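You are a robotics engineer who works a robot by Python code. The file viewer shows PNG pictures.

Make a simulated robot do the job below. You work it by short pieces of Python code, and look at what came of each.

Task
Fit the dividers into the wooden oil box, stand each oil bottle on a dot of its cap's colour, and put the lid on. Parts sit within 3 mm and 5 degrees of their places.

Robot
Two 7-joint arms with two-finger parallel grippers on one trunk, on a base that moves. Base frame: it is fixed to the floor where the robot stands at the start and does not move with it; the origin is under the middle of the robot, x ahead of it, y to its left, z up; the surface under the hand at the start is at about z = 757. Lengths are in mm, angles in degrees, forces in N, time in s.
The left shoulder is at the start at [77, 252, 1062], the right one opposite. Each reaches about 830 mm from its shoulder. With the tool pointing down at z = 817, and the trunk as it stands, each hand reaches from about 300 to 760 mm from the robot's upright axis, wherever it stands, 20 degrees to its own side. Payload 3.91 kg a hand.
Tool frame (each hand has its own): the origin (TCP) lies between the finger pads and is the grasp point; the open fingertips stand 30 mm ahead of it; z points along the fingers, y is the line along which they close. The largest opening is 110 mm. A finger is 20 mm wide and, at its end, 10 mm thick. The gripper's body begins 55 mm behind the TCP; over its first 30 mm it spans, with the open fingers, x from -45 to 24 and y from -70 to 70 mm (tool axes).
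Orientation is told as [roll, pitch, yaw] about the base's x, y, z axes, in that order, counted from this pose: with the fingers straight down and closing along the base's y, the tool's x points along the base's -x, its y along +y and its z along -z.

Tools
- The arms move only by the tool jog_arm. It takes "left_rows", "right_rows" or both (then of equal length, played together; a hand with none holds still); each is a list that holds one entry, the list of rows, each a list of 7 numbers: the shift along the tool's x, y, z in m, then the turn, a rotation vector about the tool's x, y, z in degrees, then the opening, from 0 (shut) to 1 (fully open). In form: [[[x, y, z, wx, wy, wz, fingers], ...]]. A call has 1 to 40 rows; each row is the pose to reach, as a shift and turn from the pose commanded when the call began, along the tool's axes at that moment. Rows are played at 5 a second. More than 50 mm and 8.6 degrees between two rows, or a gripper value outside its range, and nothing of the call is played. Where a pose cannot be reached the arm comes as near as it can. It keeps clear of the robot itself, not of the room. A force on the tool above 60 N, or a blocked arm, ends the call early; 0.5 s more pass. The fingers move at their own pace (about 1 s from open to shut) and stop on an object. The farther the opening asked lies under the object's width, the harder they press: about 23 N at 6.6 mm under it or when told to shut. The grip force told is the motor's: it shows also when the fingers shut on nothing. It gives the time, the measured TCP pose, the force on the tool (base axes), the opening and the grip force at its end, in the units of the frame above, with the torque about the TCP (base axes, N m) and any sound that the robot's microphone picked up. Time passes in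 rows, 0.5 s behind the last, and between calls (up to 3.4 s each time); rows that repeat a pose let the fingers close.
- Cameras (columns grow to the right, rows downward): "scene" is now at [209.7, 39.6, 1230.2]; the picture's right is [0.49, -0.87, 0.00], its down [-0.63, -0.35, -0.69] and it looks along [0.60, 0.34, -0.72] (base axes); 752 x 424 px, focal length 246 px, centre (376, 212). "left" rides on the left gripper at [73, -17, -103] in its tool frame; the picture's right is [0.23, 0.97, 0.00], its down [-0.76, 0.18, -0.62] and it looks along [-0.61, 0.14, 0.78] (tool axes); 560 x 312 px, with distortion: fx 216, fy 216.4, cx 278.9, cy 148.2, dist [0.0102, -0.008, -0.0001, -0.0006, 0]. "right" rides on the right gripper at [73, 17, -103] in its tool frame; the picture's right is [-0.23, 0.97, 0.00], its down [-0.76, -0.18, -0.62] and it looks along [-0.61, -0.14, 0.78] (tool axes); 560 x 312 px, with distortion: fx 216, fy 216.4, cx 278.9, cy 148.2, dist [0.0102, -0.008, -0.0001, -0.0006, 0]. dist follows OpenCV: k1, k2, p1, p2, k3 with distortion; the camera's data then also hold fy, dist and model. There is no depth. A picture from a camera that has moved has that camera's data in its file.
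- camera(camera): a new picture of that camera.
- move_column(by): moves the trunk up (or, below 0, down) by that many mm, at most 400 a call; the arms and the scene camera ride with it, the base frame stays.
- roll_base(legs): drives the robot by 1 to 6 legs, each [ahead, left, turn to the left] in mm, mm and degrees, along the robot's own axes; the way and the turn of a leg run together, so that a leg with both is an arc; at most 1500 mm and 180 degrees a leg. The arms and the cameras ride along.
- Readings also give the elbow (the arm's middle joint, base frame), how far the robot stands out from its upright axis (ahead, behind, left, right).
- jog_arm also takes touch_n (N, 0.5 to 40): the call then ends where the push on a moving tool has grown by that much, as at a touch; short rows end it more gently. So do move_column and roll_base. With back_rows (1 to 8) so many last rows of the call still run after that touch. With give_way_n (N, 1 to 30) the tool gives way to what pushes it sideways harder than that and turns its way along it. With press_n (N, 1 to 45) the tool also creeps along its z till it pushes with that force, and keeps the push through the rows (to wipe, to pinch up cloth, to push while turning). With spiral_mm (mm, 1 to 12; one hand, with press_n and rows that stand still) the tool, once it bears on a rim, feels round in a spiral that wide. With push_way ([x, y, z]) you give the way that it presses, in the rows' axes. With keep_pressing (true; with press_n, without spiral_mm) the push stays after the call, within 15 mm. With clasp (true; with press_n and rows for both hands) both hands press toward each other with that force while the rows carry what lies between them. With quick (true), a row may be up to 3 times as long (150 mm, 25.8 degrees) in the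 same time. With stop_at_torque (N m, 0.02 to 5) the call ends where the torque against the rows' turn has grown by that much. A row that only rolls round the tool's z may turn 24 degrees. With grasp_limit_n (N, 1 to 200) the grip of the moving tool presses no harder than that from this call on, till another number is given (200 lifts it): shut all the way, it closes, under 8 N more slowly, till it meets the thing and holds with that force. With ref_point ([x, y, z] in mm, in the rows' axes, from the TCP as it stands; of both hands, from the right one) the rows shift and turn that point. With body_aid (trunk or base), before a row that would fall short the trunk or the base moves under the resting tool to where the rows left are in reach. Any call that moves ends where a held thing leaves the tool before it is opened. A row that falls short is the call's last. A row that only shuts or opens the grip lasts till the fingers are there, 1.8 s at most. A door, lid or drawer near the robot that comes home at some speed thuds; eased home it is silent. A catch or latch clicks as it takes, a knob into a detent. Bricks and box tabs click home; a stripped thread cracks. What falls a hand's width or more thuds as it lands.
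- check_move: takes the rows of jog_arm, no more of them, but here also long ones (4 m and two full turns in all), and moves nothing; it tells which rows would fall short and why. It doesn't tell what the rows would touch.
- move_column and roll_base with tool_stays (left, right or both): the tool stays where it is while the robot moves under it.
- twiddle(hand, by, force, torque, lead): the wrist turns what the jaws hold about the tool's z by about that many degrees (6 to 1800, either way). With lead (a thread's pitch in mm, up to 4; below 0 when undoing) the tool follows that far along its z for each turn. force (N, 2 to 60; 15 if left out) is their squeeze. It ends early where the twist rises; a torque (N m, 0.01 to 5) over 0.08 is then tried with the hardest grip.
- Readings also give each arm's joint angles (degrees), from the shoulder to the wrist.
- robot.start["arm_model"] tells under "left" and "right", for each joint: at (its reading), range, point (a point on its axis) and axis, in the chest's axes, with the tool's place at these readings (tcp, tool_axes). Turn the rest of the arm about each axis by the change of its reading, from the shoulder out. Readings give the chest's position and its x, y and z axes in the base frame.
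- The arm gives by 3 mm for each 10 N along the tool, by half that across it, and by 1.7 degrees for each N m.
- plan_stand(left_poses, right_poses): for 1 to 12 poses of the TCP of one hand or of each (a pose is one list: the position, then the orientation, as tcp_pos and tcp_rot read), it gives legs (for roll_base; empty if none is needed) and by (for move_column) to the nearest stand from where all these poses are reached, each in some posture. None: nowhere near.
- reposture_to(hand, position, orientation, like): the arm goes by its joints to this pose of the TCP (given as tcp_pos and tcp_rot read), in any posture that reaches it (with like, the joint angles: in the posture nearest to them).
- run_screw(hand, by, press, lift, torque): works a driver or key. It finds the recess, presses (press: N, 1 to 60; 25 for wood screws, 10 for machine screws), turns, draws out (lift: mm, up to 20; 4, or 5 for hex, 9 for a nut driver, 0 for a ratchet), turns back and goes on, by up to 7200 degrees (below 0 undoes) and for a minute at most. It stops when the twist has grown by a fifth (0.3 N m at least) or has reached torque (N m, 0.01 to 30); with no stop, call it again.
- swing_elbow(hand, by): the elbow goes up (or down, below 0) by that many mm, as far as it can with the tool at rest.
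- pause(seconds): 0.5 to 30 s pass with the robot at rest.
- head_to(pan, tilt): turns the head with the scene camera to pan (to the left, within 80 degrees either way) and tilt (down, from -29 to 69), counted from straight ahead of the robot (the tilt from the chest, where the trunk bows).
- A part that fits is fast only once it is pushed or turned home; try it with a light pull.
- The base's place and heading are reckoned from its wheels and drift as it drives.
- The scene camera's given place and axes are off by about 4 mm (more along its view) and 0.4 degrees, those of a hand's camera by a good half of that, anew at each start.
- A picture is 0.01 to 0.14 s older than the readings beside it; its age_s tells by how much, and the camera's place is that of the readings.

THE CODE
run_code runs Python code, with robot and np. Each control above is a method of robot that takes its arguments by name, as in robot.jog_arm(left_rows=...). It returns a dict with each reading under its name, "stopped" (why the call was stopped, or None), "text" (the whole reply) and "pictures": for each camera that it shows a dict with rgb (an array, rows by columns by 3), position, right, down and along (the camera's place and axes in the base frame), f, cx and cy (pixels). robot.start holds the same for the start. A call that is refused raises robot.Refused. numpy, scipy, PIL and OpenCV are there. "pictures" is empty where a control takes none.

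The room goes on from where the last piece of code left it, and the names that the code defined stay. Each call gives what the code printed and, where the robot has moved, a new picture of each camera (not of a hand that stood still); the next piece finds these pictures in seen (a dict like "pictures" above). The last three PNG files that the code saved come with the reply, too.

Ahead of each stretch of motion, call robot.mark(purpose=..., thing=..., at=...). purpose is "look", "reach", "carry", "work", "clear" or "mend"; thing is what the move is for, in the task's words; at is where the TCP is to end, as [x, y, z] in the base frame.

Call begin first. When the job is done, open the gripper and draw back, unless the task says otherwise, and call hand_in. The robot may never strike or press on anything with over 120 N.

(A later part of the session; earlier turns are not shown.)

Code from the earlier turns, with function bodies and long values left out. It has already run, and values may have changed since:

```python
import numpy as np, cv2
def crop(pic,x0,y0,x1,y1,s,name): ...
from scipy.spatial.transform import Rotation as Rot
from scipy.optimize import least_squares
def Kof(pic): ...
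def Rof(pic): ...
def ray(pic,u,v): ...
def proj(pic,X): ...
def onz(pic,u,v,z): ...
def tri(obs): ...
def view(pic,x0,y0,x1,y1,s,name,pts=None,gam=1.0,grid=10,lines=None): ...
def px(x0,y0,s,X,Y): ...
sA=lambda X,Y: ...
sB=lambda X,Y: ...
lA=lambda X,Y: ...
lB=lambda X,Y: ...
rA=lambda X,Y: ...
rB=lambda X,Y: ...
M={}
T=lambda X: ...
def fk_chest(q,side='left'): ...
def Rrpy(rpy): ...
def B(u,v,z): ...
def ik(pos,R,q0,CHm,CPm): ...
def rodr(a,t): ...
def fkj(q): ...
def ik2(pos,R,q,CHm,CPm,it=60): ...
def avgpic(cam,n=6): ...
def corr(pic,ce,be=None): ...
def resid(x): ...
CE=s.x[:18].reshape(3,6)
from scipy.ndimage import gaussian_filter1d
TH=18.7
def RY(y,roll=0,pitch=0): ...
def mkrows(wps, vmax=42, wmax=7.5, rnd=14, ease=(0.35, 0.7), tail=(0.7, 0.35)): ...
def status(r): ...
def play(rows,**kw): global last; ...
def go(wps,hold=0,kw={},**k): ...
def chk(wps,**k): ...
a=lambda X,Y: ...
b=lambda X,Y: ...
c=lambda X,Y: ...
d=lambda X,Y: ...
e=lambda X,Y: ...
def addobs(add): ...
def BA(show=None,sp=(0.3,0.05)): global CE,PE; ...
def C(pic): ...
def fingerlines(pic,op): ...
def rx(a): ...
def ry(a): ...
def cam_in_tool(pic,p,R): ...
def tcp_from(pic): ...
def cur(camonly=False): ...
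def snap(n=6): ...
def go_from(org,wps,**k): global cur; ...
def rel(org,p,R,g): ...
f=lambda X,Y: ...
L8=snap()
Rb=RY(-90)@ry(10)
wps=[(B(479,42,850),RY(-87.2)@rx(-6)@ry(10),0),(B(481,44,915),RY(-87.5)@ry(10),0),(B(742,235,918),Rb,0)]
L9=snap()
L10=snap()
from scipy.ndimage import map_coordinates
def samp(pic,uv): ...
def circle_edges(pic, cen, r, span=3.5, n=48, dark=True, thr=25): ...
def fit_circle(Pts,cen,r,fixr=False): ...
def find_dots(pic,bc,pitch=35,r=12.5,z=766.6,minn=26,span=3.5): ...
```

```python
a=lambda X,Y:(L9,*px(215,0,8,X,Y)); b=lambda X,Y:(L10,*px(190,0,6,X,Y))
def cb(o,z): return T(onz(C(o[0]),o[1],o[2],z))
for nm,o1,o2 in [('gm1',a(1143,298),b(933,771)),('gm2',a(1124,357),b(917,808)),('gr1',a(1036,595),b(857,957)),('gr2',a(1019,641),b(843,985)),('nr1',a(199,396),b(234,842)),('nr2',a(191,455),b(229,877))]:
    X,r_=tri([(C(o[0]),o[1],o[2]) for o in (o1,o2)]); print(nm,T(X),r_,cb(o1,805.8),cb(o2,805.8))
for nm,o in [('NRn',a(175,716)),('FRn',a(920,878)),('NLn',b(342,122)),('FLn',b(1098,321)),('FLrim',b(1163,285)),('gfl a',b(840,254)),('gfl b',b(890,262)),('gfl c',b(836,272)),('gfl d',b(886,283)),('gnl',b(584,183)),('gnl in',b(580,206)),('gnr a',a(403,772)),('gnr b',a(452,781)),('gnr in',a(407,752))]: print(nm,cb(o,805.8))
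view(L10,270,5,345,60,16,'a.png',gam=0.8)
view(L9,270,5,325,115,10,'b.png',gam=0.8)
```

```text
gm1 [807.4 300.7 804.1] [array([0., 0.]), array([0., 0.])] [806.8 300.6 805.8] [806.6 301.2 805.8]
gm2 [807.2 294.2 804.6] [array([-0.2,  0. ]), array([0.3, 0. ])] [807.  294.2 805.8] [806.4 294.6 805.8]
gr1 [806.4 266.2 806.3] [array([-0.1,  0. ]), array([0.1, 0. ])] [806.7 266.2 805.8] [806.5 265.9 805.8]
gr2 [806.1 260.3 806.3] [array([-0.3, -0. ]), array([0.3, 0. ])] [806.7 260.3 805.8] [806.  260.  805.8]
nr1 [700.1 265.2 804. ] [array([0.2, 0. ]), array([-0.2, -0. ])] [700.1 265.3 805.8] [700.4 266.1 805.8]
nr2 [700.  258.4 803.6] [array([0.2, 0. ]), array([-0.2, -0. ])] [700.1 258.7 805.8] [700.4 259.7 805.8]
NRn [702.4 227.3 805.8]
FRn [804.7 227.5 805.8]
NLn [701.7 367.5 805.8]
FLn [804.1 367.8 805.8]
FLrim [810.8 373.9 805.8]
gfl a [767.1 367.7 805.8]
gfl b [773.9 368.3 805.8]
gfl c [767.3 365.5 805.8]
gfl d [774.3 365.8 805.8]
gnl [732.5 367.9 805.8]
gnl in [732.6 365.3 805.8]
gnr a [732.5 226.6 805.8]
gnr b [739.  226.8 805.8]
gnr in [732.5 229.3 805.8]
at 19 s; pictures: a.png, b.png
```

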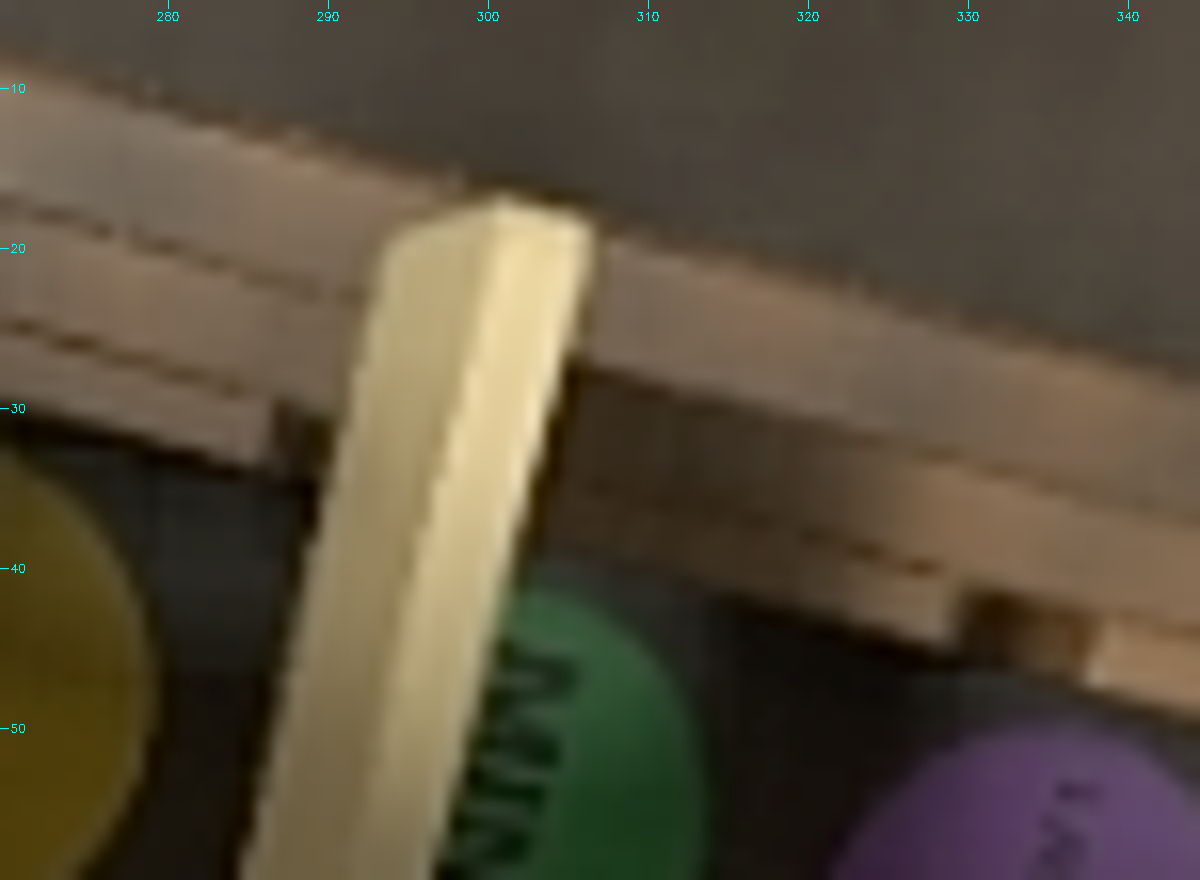

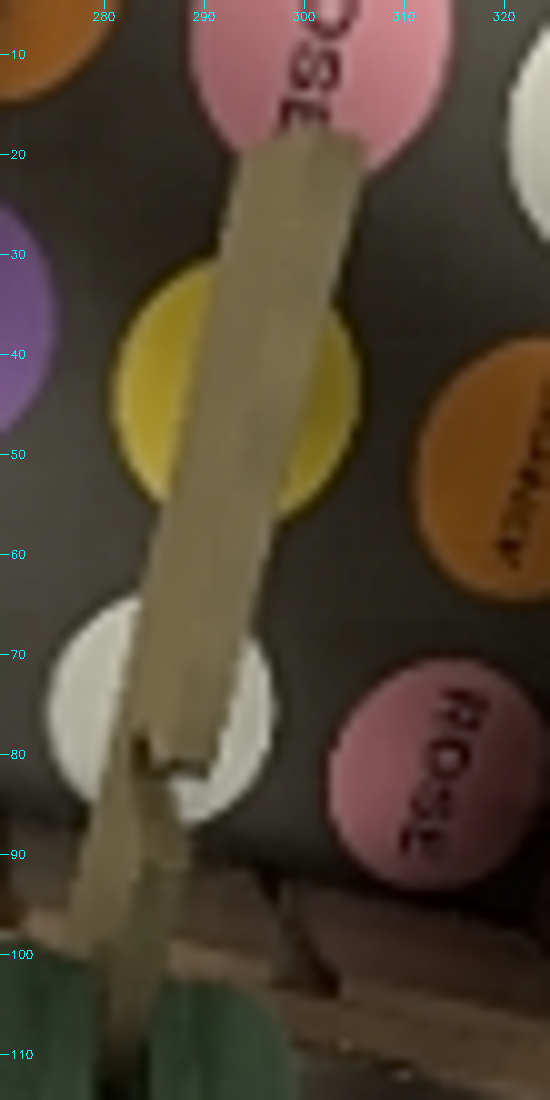

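```python
def CC(pic): return corr(pic,CE[1])
def edge_pts(pic,A,Bp,n=14,span=2.5,thr=6,pol=0):
    # subpixel edge points near the projected 3D segment A-B; returns params t, pixel points
    ts=np.linspace(0,1,n); Pts=A+np.outer(ts,Bp-A); uv=proj(pic,Pts); d_=uv[-1]-uv[0]; d_/=np.linalg.norm(d_); nn=np.array([-d_[1],d_[0]])
    ss=np.arange(-span-1,span+1.01,0.1); out=[]; H,W=pic['rgb'].shape[:2]
    for t,q in zip(ts,uv):
        if q.min()<2 or q[0]>W-3 or q[1]>H-3: continue
        c_=np.mean([samp(pic,q+np.outer(ss,nn)+k*d_) for k in (-1,0,1)],0)
        lum=c_@[.3,.59,.11]; g=np.gradient(gaussian_filter1d(lum,4))*10
        g=abs(g) if pol==0 else g*pol
        k=10+np.argmax(g[10:-10])
        if g[k]<thr or k in(10,len(ss)-11): continue
        w=np.clip(g[k-9:k+10]-0.4*g[k],0,None); out.append((t,q+nn*(w@ss[k-9:k+10])/w.sum(),nn))
    return out
def fit_edges(pics,model,x0,sig,spans=(3,1.5,1.2),verbose=True):
    # model(x,pic)-> list of (A,B,n)
    x=np.array(x0,float)
    for sp in spans:
        obs=[(pic,i,edge_pts(pic,s_[0],s_[1],s_[2],sp)) for pic in pics for i,s_ in enumerate(model(x,pic))]
        def f(x_):
            out=[]; cache={}
            for pic,i,E in obs:
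                if not E: continue
                if id(pic) not in cache: cache[id(pic)]=model(x_,pic)
                A,Bp,_=cache[id(pic)][i]; uv=proj(pic,A+np.outer([e[0] for e in E],Bp-A))
                out+=[((q-e[1])@e[2])/0.25 for q,e in zip(uv,E)]
            return np.r_[out,(x_-x0)/sig]
        s=least_squares(f,x,loss='cauchy'); x=s.x
    if verbose: print('n',len(s.fun),'med',np.round(np.median(abs(s.fun))*.25,2),'x',np.round(x,2),'sd',np.round(np.sqrt(np.diag(np.linalg.inv(s.jac.T@s.jac))),2))
    return x
# divider frame in the tool: origin top centre of the near (camera side) end, x along length toward camera side, z down
def div_in_tool(picg,end_top):
    p,R=picg['tcp']; y=R[:,1]; x=np.cross(y,[0,0,-1.]); x/=np.linalg.norm(x); x*=np.sign(x@R[:,0]); z=np.cross(x,y)
    o=R.T@(end_top-p); o[1]=0; return o,R.T@np.c_[x,y,z]
DH=37.6; DT=3.0; DL=140.8
oD,RDv=div_in_tool(L8,B(479.4,103.8,803.9)); print(oD,np.degrees(Rot.from_matrix(RDv).as_rotvec()))
def dpose(x,o,Rv): return o+Rv@x[:3], Rv@Rot.from_rotvec(np.radians(x[3:6])).as_matrix()
def dmodel(x,pic):
    o,Rv=dpose(x,oD,RDv); p,R=pic['tcp']; W=lambda q:p+R@(o+Rv@np.array(q,float)); h=x[6]/2
    return [(W([-2,h,0]),W([-30,h,0]),14),(W([-39,h,0]),W([-46,h,0]),4),(W([-2,-h,0]),W([-28,-h,0]),10),(W([-4,-h,DH]),W([-48,-h,DH]),16),(W([0,-h+.7,0]),W([0,h-.7,0]),4),(W([0,-h,4]),W([0,-h,DH-10]),4)]
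xd=fit_edges([CC(L10),CC(L9)],dmodel,[0,0,0,0,0,0,3.0],np.array([2,1,.5,1,.3,.5,.3]))
view(CC(L10),265,5,330,110,11,'a.png',gam=0.8,lines=[s_[:2] for s_ in dmodel(xd,L10)])
print(dpose(xd,oD,RDv)[0])
```

```text
[58.03757066  0.         25.69187288] [-4.46954498e-15 -9.68806344e+00  1.80586048e-14]
n 88 med 0.07 x [ 0.23  0.47 -0.02  0.3  -0.06 -0.06  3.  ] sd [0.05 0.08 0.5  0.12 0.24 0.11 0.07]
[58.26620007  0.47046058 25.71150511]
at 19 s; pictures: a.png
```

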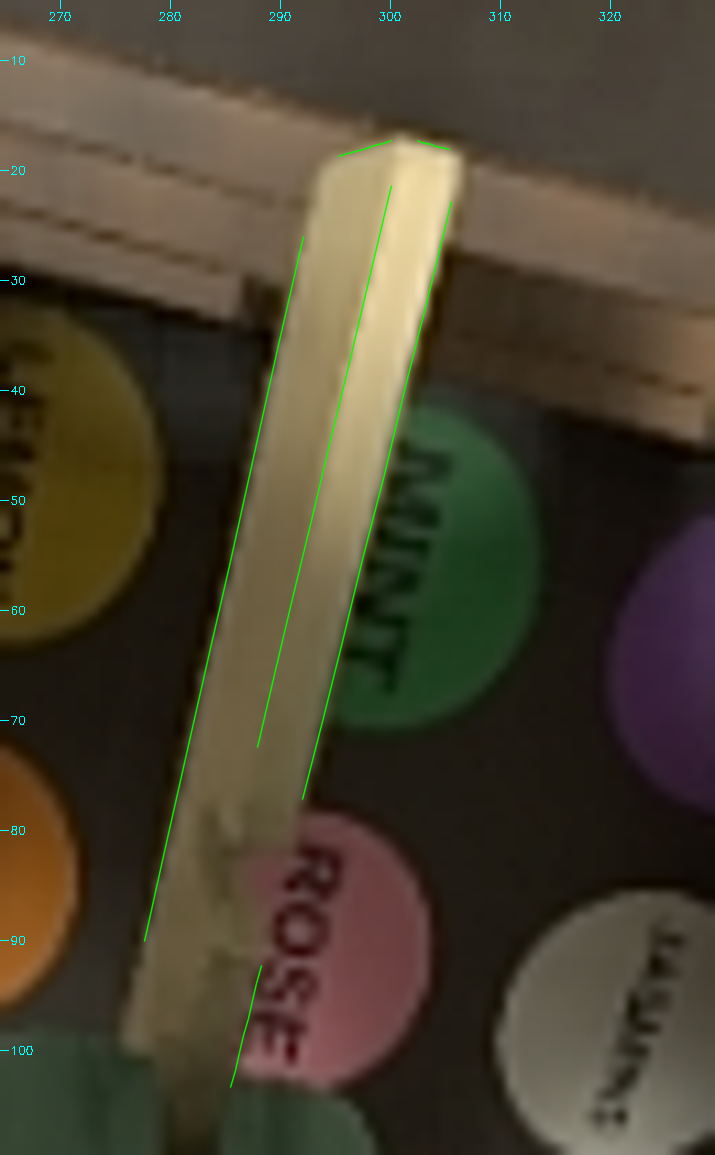

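```python
BZ=766.6; PITCH=34.65; RIM=39.0
BOX=np.array([753.3,297.4,0.1,0,0,0])  # u,v,yaw,dz,roll,pitch
def boxT(x):
    R=Rot.from_euler('z',TH+x[2],degrees=True).as_matrix()@Rot.from_rotvec(np.radians([x[4],x[5],0])).as_matrix(); return B(x[0],x[1],BZ+x[3]),R
def BW(x,q): o,R=boxT(x); return o+np.array(q,float)@R.T
def cell(i,j): return np.array([(i-1)*PITCH,(1.5-j)*PITCH,0])
def fit_box_dots(pic,x0,sig=np.array([3,3,1,.7,.12,.12]),minn=22):
    c_=CC(pic); obs=[]
    for i in range(3):
        for j in range(4):
            cen=BW(x0,cell(i,j)); E=circle_edges(c_,cen,13.35,3.5)
            if len(E)<minn: continue
            F=fit_circle(E,cen,13.35,True)
            if F is None or F[2]<minn or np.linalg.norm(F[0]-cen)>3.5: continue
            E=circle_edges(c_,F[0],13.35,2.3)
            if len(E)<minn: continue
            F=fit_circle(E,F[0],13.35,True)
            if F is not None and F[2]>=minn: obs.append((cell(i,j),proj(c_,F[0])[0],0.12*(48/F[2])**2))
    if len(obs)<2: print('few dots',len(obs)); return None
    f=lambda x:np.r_[np.concatenate([(proj(c_,BW(x,q))[0]-uv)/sg for q,uv,sg in obs]),(x-x0)/sig]
    s=least_squares(f,x0,loss='soft_l1'); print('dots',len(obs),'rms',np.round(np.sqrt(np.mean(s.fun**2)),2),np.round(s.x,2)); return s.x
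def boxlines(x):
    Ls=[]
    for a_,b_,z in ((59,76.5,RIM),(53.2,70.7,RIM),(50.6,68,RIM),(65,82.5,21.5)):
        Ls.append(BW(x,[[a_,b_,z],[-a_,b_,z],[-a_,-b_,z],[a_,-b_,z],[a_,b_,z]]))
    return Ls
def groovepts(x):
    P_=[[su*PITCH/2+d_,sv*70.7,RIM] for su in(-1,1) for sv in(-1,1) for d_ in(-3.3,3.3)]+[[su*53.2,k*PITCH+d_,RIM] for su in(-1,1) for k in(-1,0,1) for d_ in(-3.3,3.3)]
    return BW(x,P_)
b9=fit_box_dots(L9,BOX); b10=fit_box_dots(L10,BOX)
view(CC(L10),215,0,400,180,6,'a.png',gam=0.6,lines=boxlines(b10),pts=groovepts(b10))
view(CC(L9),215,0,375,125,7,'b.png',gam=0.6,lines=boxlines(b9),pts=groovepts(b9))
def tool_for(bx,corner,Rd_box,oT,RT):
    # tool pose that puts the divider's near-end bottom corner at 'corner' (box frame), divider axes Rd_box (box frame)
    o,R=boxT(bx); Rd=R@Rd_box; top=o+R@np.array(corner,float)-Rd@[0,0,DH]; Rt=Rd@RT.T; return top-Rt@oT,Rt
RLONG=np.array([[0,1,0],[1,0,0],[0,0,-1.]]).T   # x_d=+v, y_d=+u, z_d=down
def div_in_box(pic,bx,oT,RT,L):
    p,R=pic['tcp']; o,Rb_=boxT(bx); W=lambda q:Rb_.T@(p+R@(oT+RT@np.array(q,float))-o)
    print('near bottom',np.round(W([0,0,DH]),2),'far bottom',np.round(W([-L,0,DH]),2),'near top',np.round(W([0,0,0]),2)); return W([0,0,DH]),W([-L,0,DH]),W([0,0,0])
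oT,RT=dpose(xd,oD,RDv); div_in_box(L10,b10,oT,RT,DL)
pt_,Rt_=tool_for(b10,[-PITCH/2,69.8,RIM+4],RLONG@ry(-1.5),oT,RT); print(T(pt_),np.degrees(Rot.from_matrix(RY(-90).T@Rt_).as_rotvec()))
pq={'tcp':(pt_,Rt_)}; div_in_box(pq,b10,oT,RT,DL)
print(robot.check_move(left_rows=[go_from(L10['tcp'],[(pt_,Rt_,0),(pt_-[0,0,45],Rt_,0)])])['text'])
```

```text
dots 7 rms 0.24 [ 7.5322e+02  2.9704e+02  9.0000e-02 -0.0000e+00  0.0000e+00  0.0000e+00]
dots 8 rms 0.24 [ 7.5337e+02  2.9769e+02  1.7000e-01 -3.9000e-01  0.0000e+00  1.0000e-02]
near bottom [-17.84  77.15  59.13] far bottom [-18.02 -63.64  58.16] near top [-17.75  76.9   96.72]
[735.4 307.1 863.9] [-0.28912019  8.24980126 -0.14200417]
near bottom [-17.33  69.8   43.  ] far bottom [-17.32 -70.95  46.69] near top [-17.33  70.78  80.59]
every row is in reach
at 19 s; pictures: scene, a.png, b.png
```

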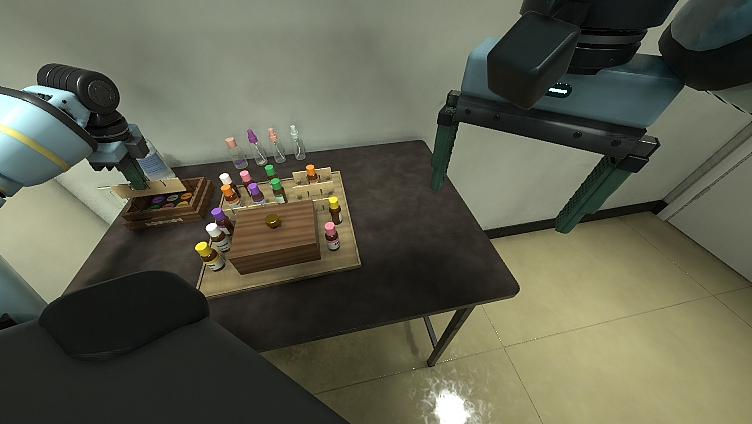

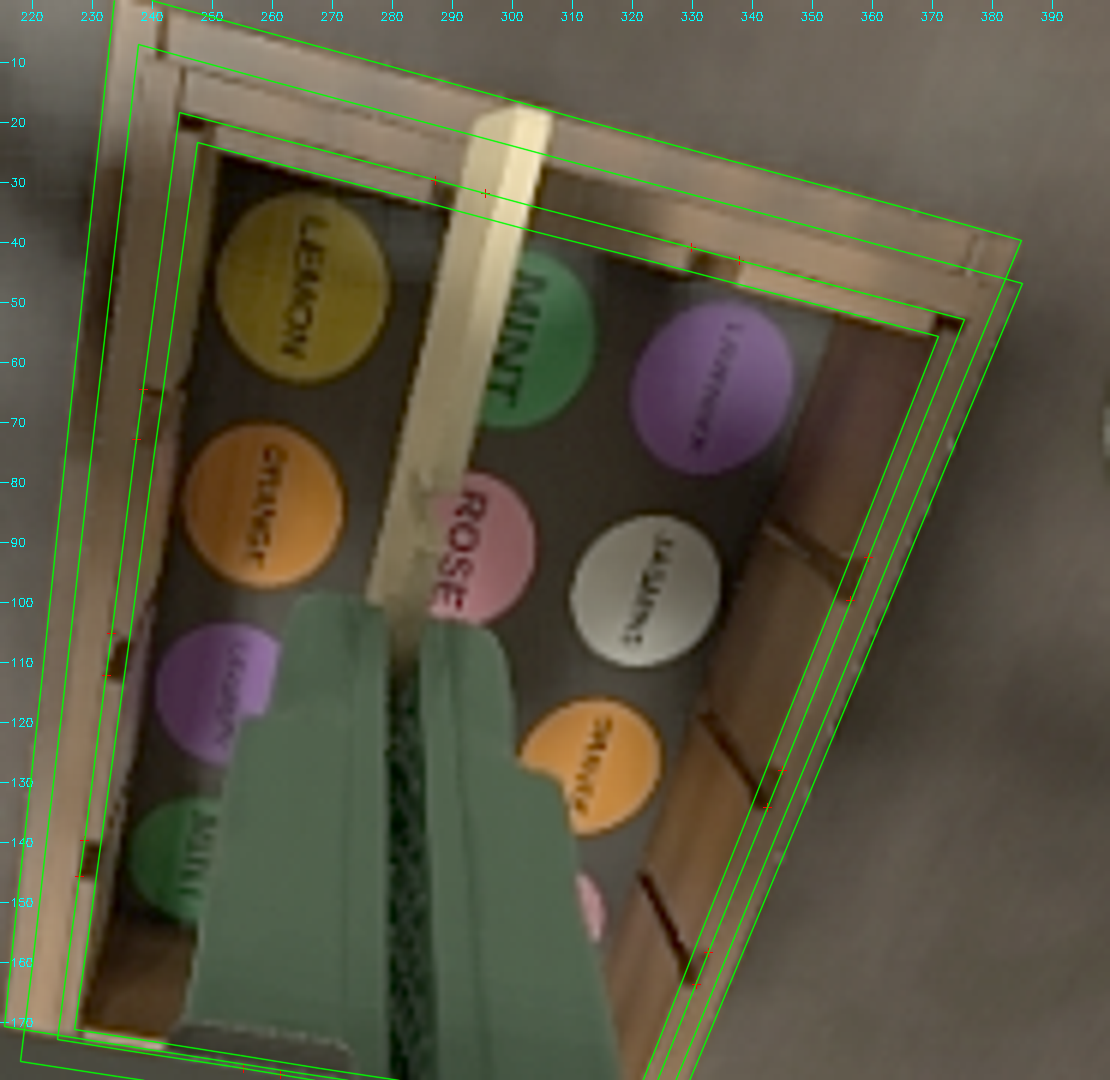

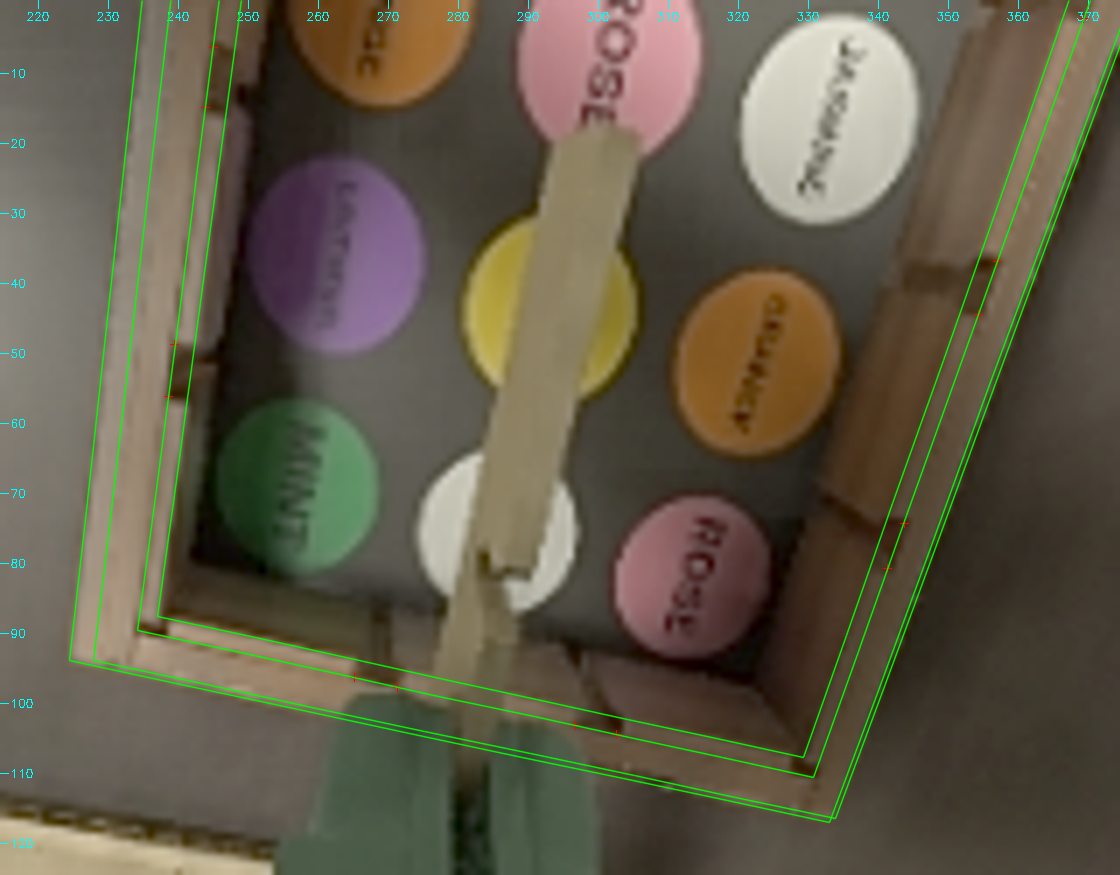

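```python
np.set_printoptions(suppress=True)
play(go_from(L10['tcp'],[(pt_,Rt_,0)],vmax=15))
L11=snap(); b11=fit_box_dots(L11,b10)
xd=fit_edges([CC(L11)],dmodel,xd,np.array([.5,.3,.1,.3,.1,.2,.05]))
oT,RT=dpose(xd,oD,RDv); div_in_box(L11,b11,oT,RT,DL)
view(CC(L11),265,0,345,60,14,'a.png',gam=0.7,pts=groovepts(b11))
```

```text
t 20.0 stop None | T [736.8 307.6 864.1] rot [-0.1  8.2] -89.9 F [-0.3, 0.4, -1.1] M [0.02, 0.02, 0.0] open 2.1 grip 22.9
   q [18.5, 77.5, 29.9, 76.0, 66.3, -104.7, -70.7] elbow [443.8 361.4 998.9]
   > left joints allow a turn about the tool's z of: [100.0, -250.0]
dots 7 rms 0.6 [754.64 297.16   0.11   1.15   0.02   0.  ]
n 53 med 0.05 x [ 0.12  0.49 -0.02  0.35 -0.08 -0.08  3.  ] sd [0.05 0.05 0.1  0.11 0.1  0.11 0.04]
near bottom [-16.58  70.16  44.3 ] far bottom [-16.48 -70.58  48.3 ] near top [-16.32  71.23  81.88]
at 20 s; pictures: scene, left, a.png
```

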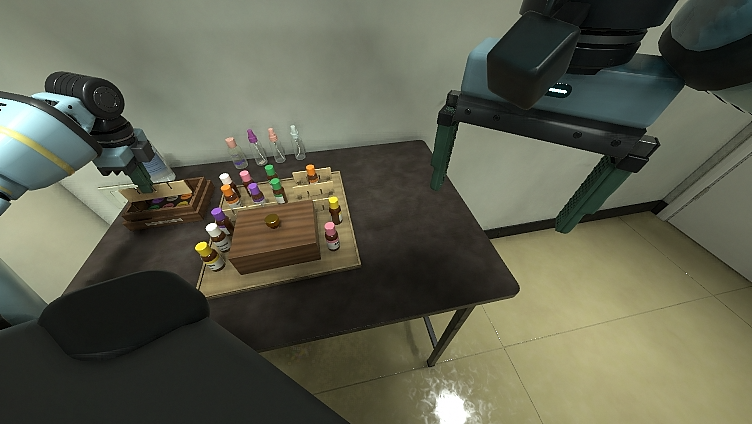

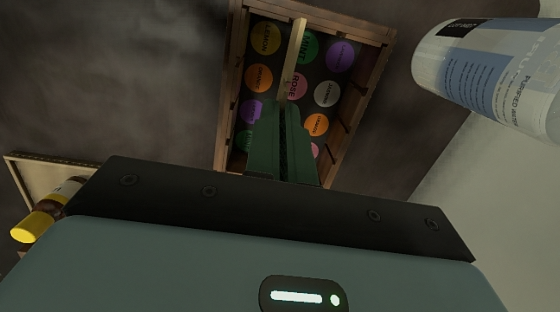

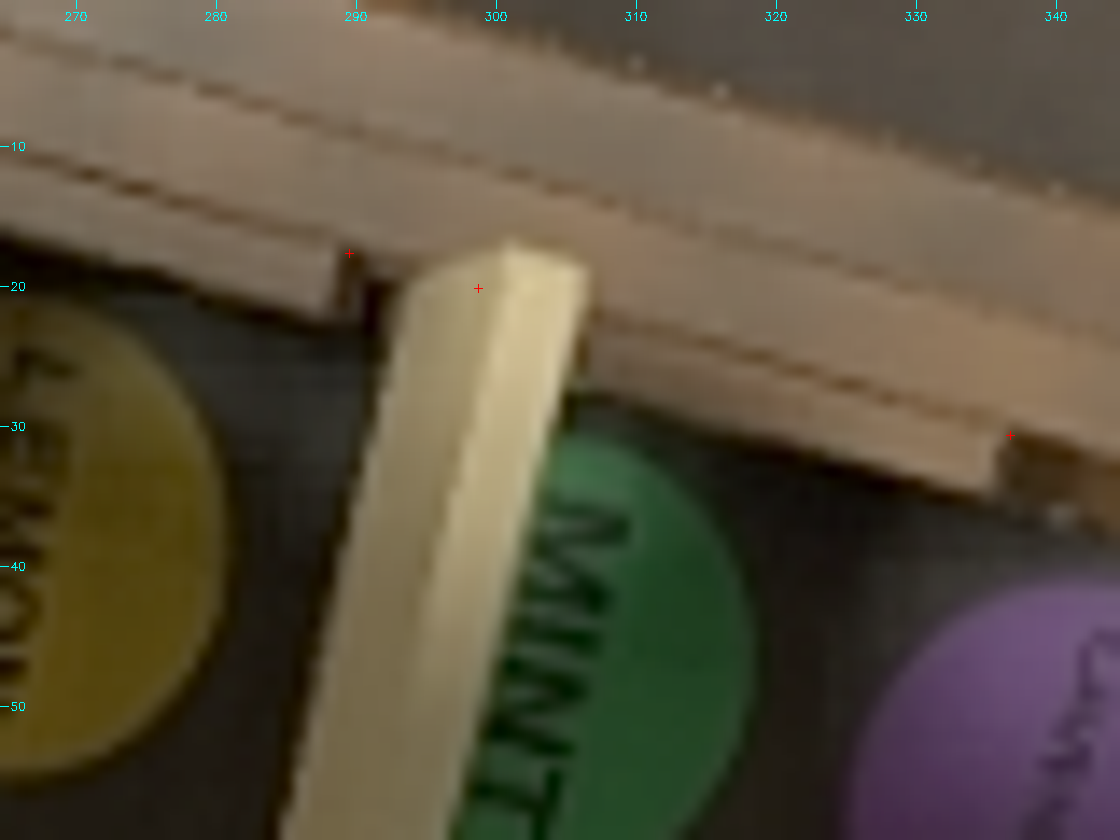

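```python
pt_,Rt_=tool_for(b11,[-PITCH/2,69.9,RIM-2.5],RLONG@ry(-1.6),oT,RT)
org=L11['tcp']; d_=pt_-org[0]
rows=[rel(org,org[0]+np.r_[d_[:2],d_[2]*k],Rt_,0) for k in (0.3,0.65,1)]
robot.mark(purpose="carry",thing="near long divider",at=(pt_-[0,0,36.5]).tolist())
play(rows,touch_n=3)
def look_div(b,L,show=True,z=(265,0,345,60,14)):
    global xd,oT,RT
    pic=snap(); b_=fit_box_dots(pic,b); 
    if b_ is None: b_=b
    xd=fit_edges([CC(pic)],dmodel,xd,np.array([.5,.3,.1,.3,.1,.2,.05]))
    oT,RT=dpose(xd,oD,RDv); div_in_box(pic,b_,oT,RT,L)
    if show: view(CC(pic),*z,'a.png',gam=0.7,pts=groovepts(b_))
    return pic,b_
L12,b12=look_div(b11,DL)
```

```text
t 21.0 stop None | T [736.  306.3 858.2] rot [0.6 8.1] -89.8 F [0.3, -0.5, -1.0] M [-0.02, -0.01, 0.0] open 2.1 grip 22.7
   q [17.7, 75.9, 31.1, 77.4, 65.0, -104.4, -70.3] elbow [439.3 363.2 988.2]
   > left joints allow a turn about the tool's z of: [100.0, -250.0]
dots 7 rms 0.65 [752.92 297.59   0.25  -0.56   0.03   0.02]
n 52 med 0.06 x [ 0.1   0.51 -0.02  0.32 -0.05 -0.05  3.  ] sd [0.05 0.05 0.1  0.11 0.1  0.11 0.04]
near bottom [-18.15  68.43  36.47] far bottom [-18.27 -72.31  40.55] near top [-18.28  69.52  74.05]
at 21 s; pictures: scene, left, a.png
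```

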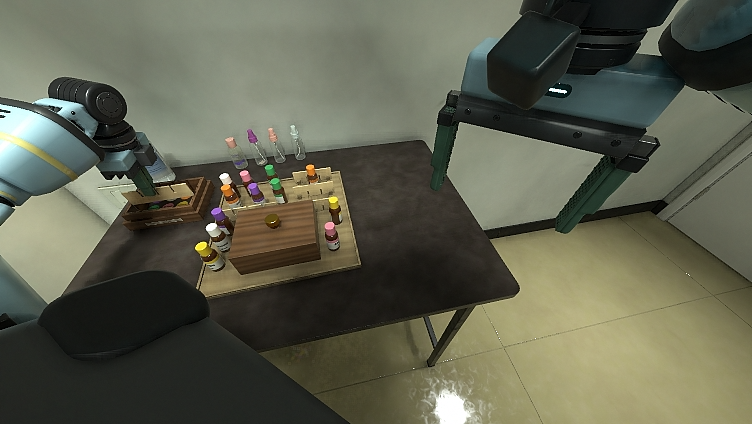

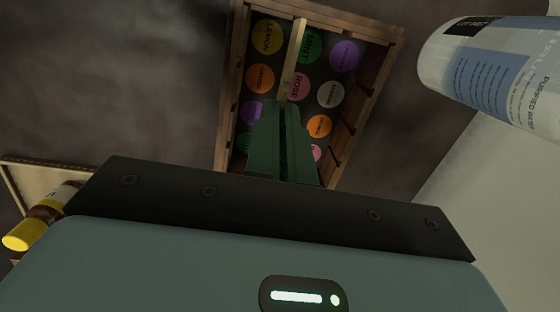

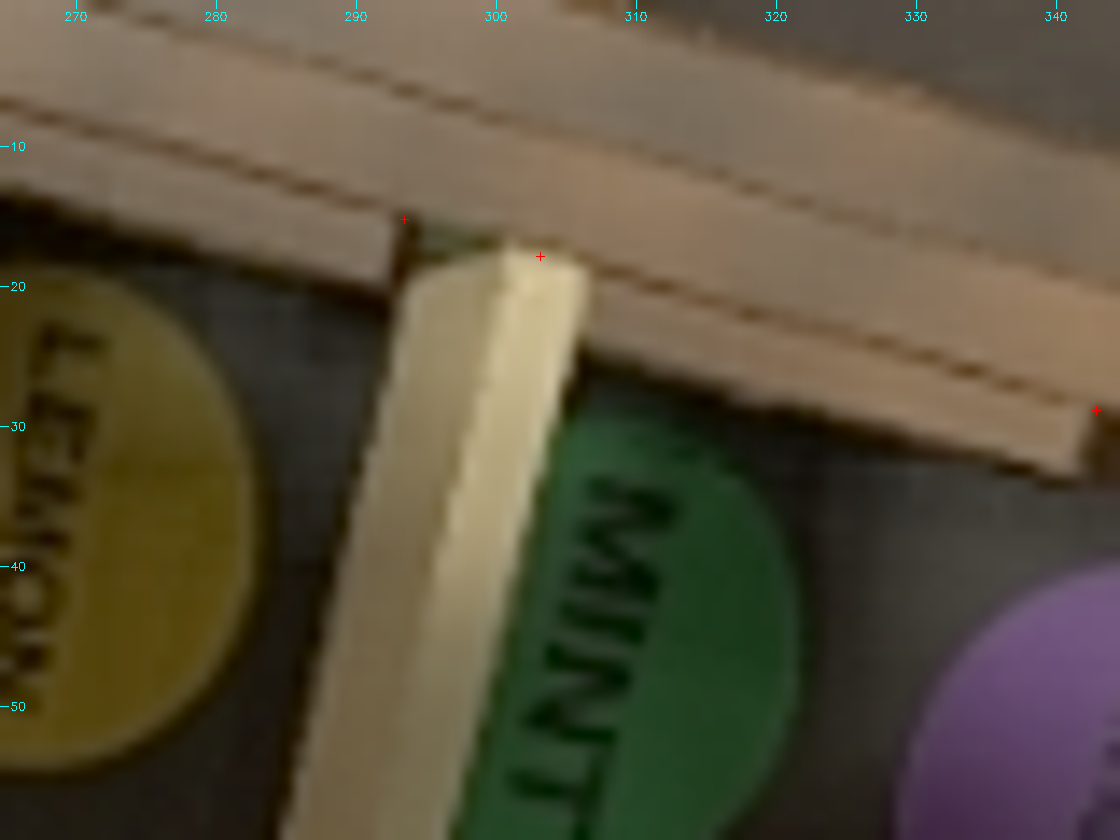

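```python
def drows(pic,bx,seq,Rbase):
    return [rel(pic['tcp'],*tool_for(bx,c_,Rbase@ry(t_),oT,RT),0) for c_,t_ in seq]
h=-PITCH/2
rows=drows(L12,b12,[([h,70.0,36.4],-1.6),([h,70.8,36.4],-1.5),([h,70.8,36],-0.8),([h,70.7,35],-0.2),([h,70.6,32],0),([h,70.5,28],0)],RLONG)
play(rows,touch_n=3)
L13,b13=look_div(b12,DL)
```

```text
t 22.6 stop None | T [735.4 307.5 847.4] rot [0.4 9.7] -89.9 F [0.3, -2.0, 0.9] M [-0.03, 0.03, -0.01] open 2.1 grip 22.6
   q [17.5, 76.1, 29.0, 77.3, 64.4, -102.9, -69.8] elbow [438.5 361.5 991.6]
   > left joints allow a turn about the tool's z of: [100.0, -250.0]
dots 5 rms 0.45 [754.65 297.66   0.02   0.29   0.04   0.02]
n 56 med 0.05 x [ 0.12  0.51 -0.02  0.28 -0.07 -0.01  3.  ] sd [0.05 0.05 0.1  0.1  0.1  0.12 0.04]
near bottom [-17.31  70.74  28.15] far bottom [-17.26 -70.06  28.54] near top [-17.49  70.84  65.75]
at 23 s; pictures: scene, left, a.png
```

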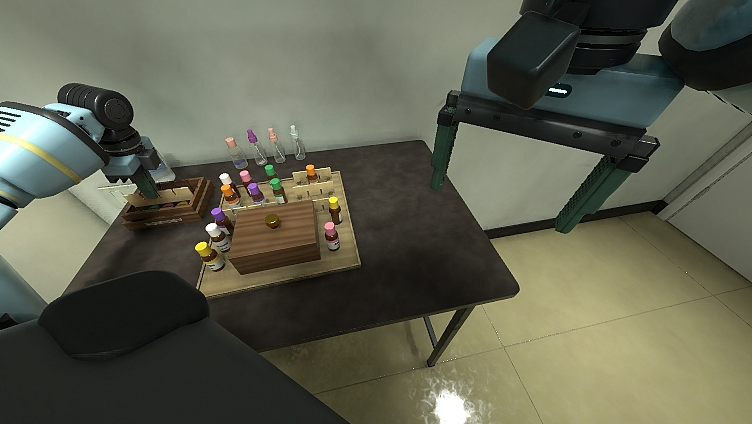

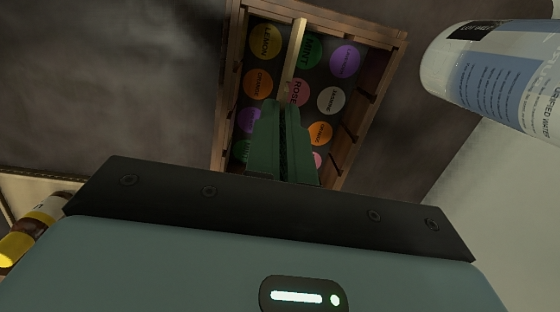

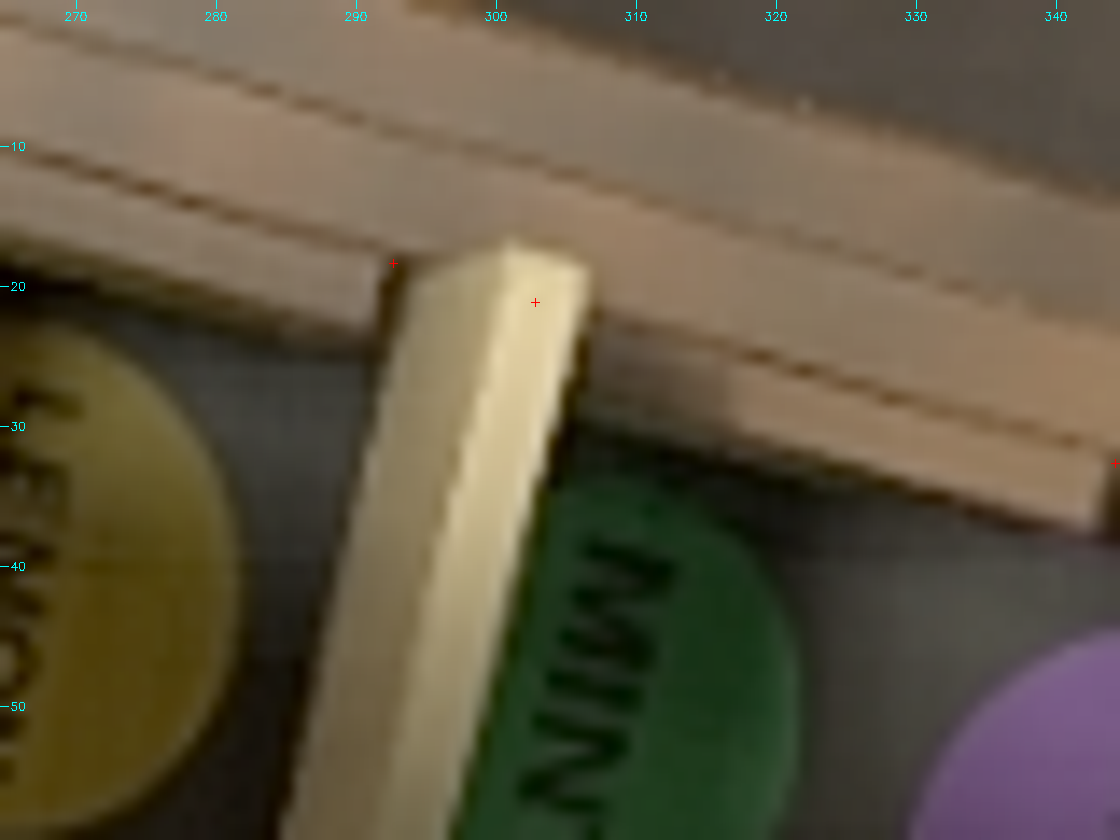

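```python
rows=drows(L13,b13,[([h,70.4,z_],0) for z_ in (23,18,13,8,4,1,-1.5)],RLONG)
play(rows,touch_n=7)
L14,b14=look_div(b13,DL)
```

```text
t 24.4 stop None | T [735.4 306.8 820.2] rot [0.4 9.8] -90.0 F [0.1, 1.7, 4.4] M [-0.02, -0.03, 0.0] open 2.1 grip 22.4
   q [16.6, 75.9, 24.7, 76.2, 65.5, -98.1, -68.9] elbow [440.9 360.9 988.9]
   > left joints allow a turn about the tool's z of: [100.0, -250.0]
dots 6 rms 0.25 [753.96 299.87   0.1    0.48   0.04   0.02]
n 56 med 0.06 x [ 0.06  0.51 -0.02  0.04 -0.09 -0.02  3.  ] sd [0.06 0.05 0.1  0.11 0.1  0.11 0.04]
near bottom [-17.39  70.34   0.33] far bottom [-17.12 -70.46   0.55] near top [-17.64  70.4   37.93]
at 24 s; pictures: scene, left, a.png
```

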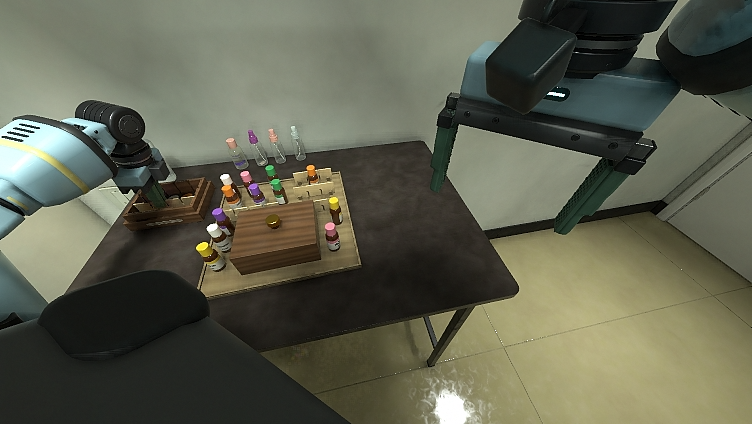

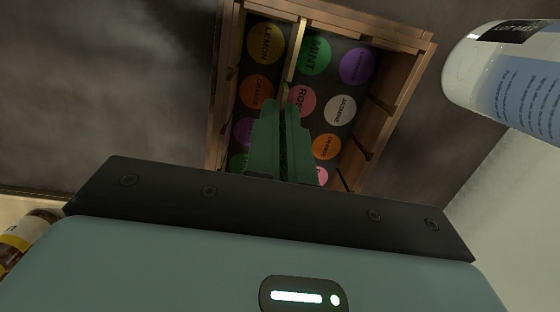

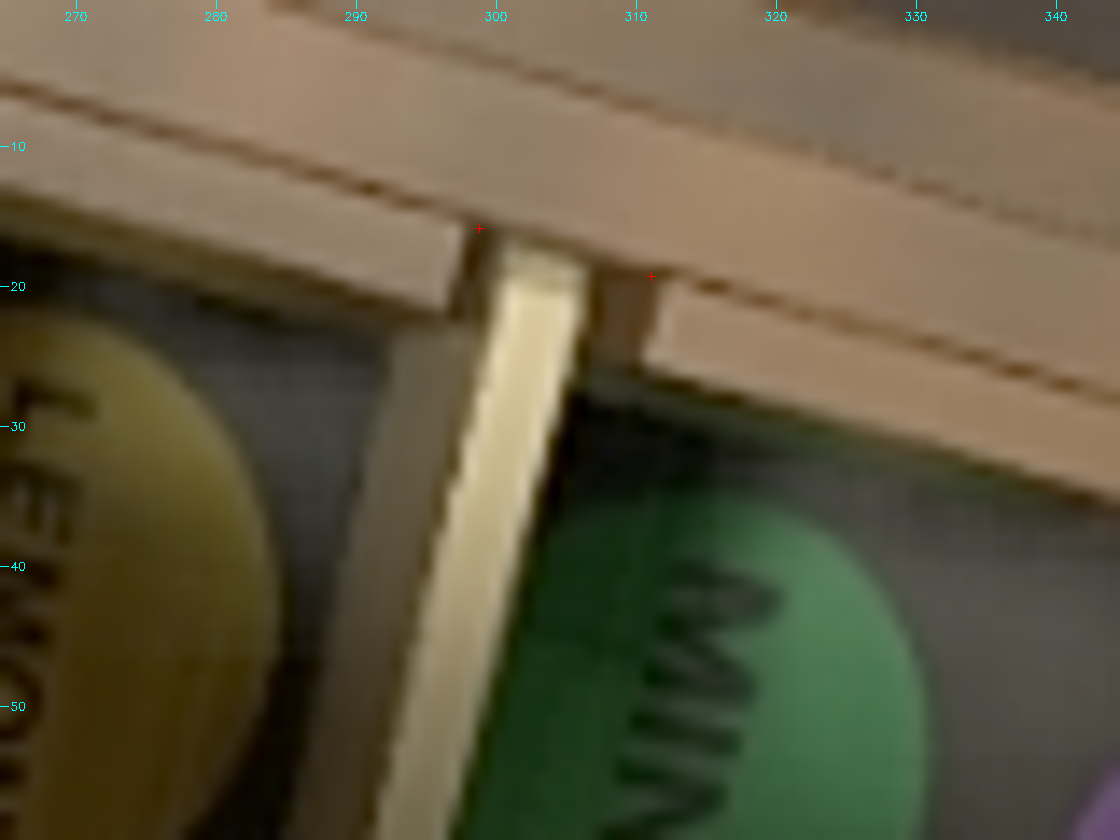

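```python
BOX=np.array([753.6,297.8,0.1,0,0,0])
robot.mark(purpose="clear",thing="near long divider",at=(cur()[0]+[0,0,40]).tolist())
play([[0,0,0,0,0,0,12/110]]*2)
Rg=RY(-88.7)@ry(10); Pg=B(664.5,100,795)-21*Rg[:,2]
p0,R0c=cur()
robot.mark(purpose="reach",thing="far long divider",at=Pg.tolist())
go([(p0+[0,0,40],R0c,12/110),(B(725,270,890),Rg,12/110),(Pg+[0,0,72],Rg,12/110),(Pg+[0,0,55],Rg,12/110)],rnd=10)
L15=snap(); c_=CC(L15)
view(c_,220,0,350,180,6,'a.png',gam=0.7,lines=[[M['L2L'],M['L2R']]]); print(T(Pg))
```

```text
t 25.6 stop None | T [735.5 306.7 820.2] rot [0.4 9.8] -89.9 F [0.1, 0.9, 0.4] M [0.01, -0.06, -0.02] open 12.0 grip 0.1
   q [16.4, 75.8, 25.0, 76.4, 65.3, -98.2, -68.9] elbow [441.8 361.5 986.3]
   > left joints allow a turn about the tool's z of: [100.0, -250.0]
t 27.8 stop None | T [665.1  96.3 868.6] rot [-0.5  9.9] -88.5 F [-0.9, -0.3, 0.6] M [0.0, -0.03, 0.01] open 12.0 grip 0.0
   q [-1.3, 109.0, 18.4, 101.3, 98.3, -80.1, -28.5] elbow [ 490.4  298.6 1145.3]
   > left joints allow a turn about the tool's z of: [140.0, -220.0]
[664.6  96.4 815.7]
at 28 s; pictures: scene, left, a.png
```

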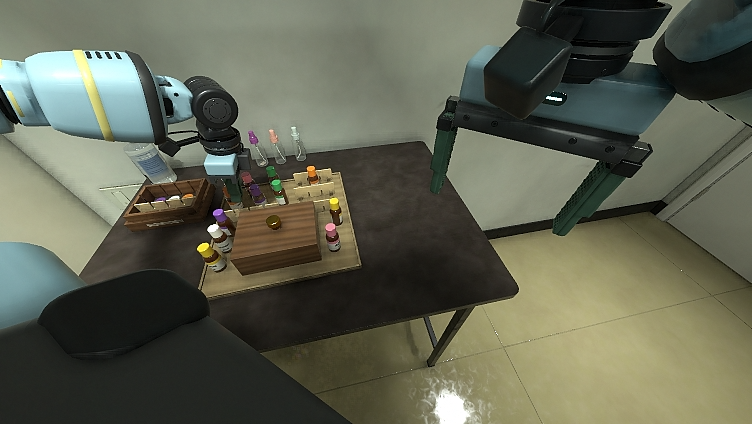

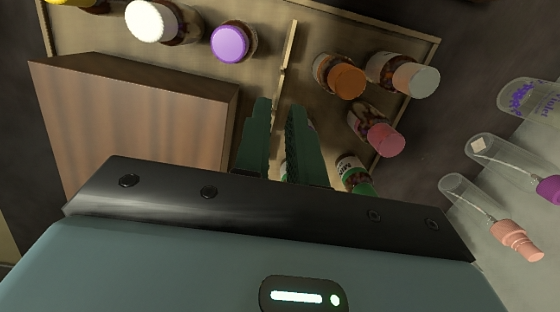

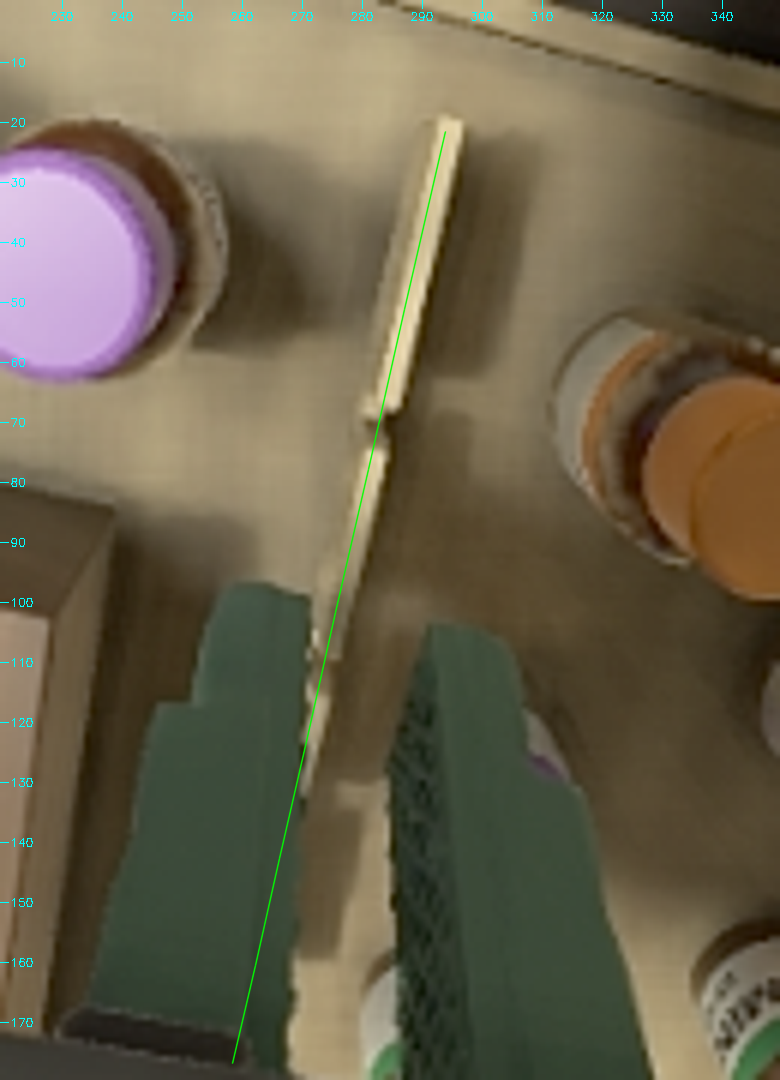

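```python
e2=onz(c_,*px(220,0,6,452,117),803.9); m2=onz(c_,*px(220,0,6,388,412),803.9); print(T(e2),T(m2))
Pt=Pg+B(-0.1,1.5,0)
rows=go_from(L15['tcp'],[(Pt,Rg,12/110)],vmax=20)
rows+=[rows[-1][:6]+[0]]*2
robot.mark(purpose="reach",thing="far long divider",at=Pt.tolist())
play(rows)
L16=snap(); view(CC(L16),220,0,350,180,6,'a.png',gam=0.7,lines=[[M['L2L'],M['L2R']]]); print(T(L16['tcp'][0]))
```

```text
[663.5 160.  803.9] [664.7 126.3 803.9]
t 29.9 stop None | T [665.8  96.4 816.8] rot [ 0.1 10. ] -88.6 F [0.6, 0.5, -0.6] M [-0.01, -0.01, 0.02] open 1.8 grip 22.5
   q [-9.8, 110.2, 18.3, 100.6, 96.3, -71.7, -27.0] elbow [ 502.   284.5 1138. ]
   > left joints allow a turn about the tool's z of: [140.0, -200.0]
[666.9  97.  816.6]
at 30 s; pictures: scene, left, a.png
```

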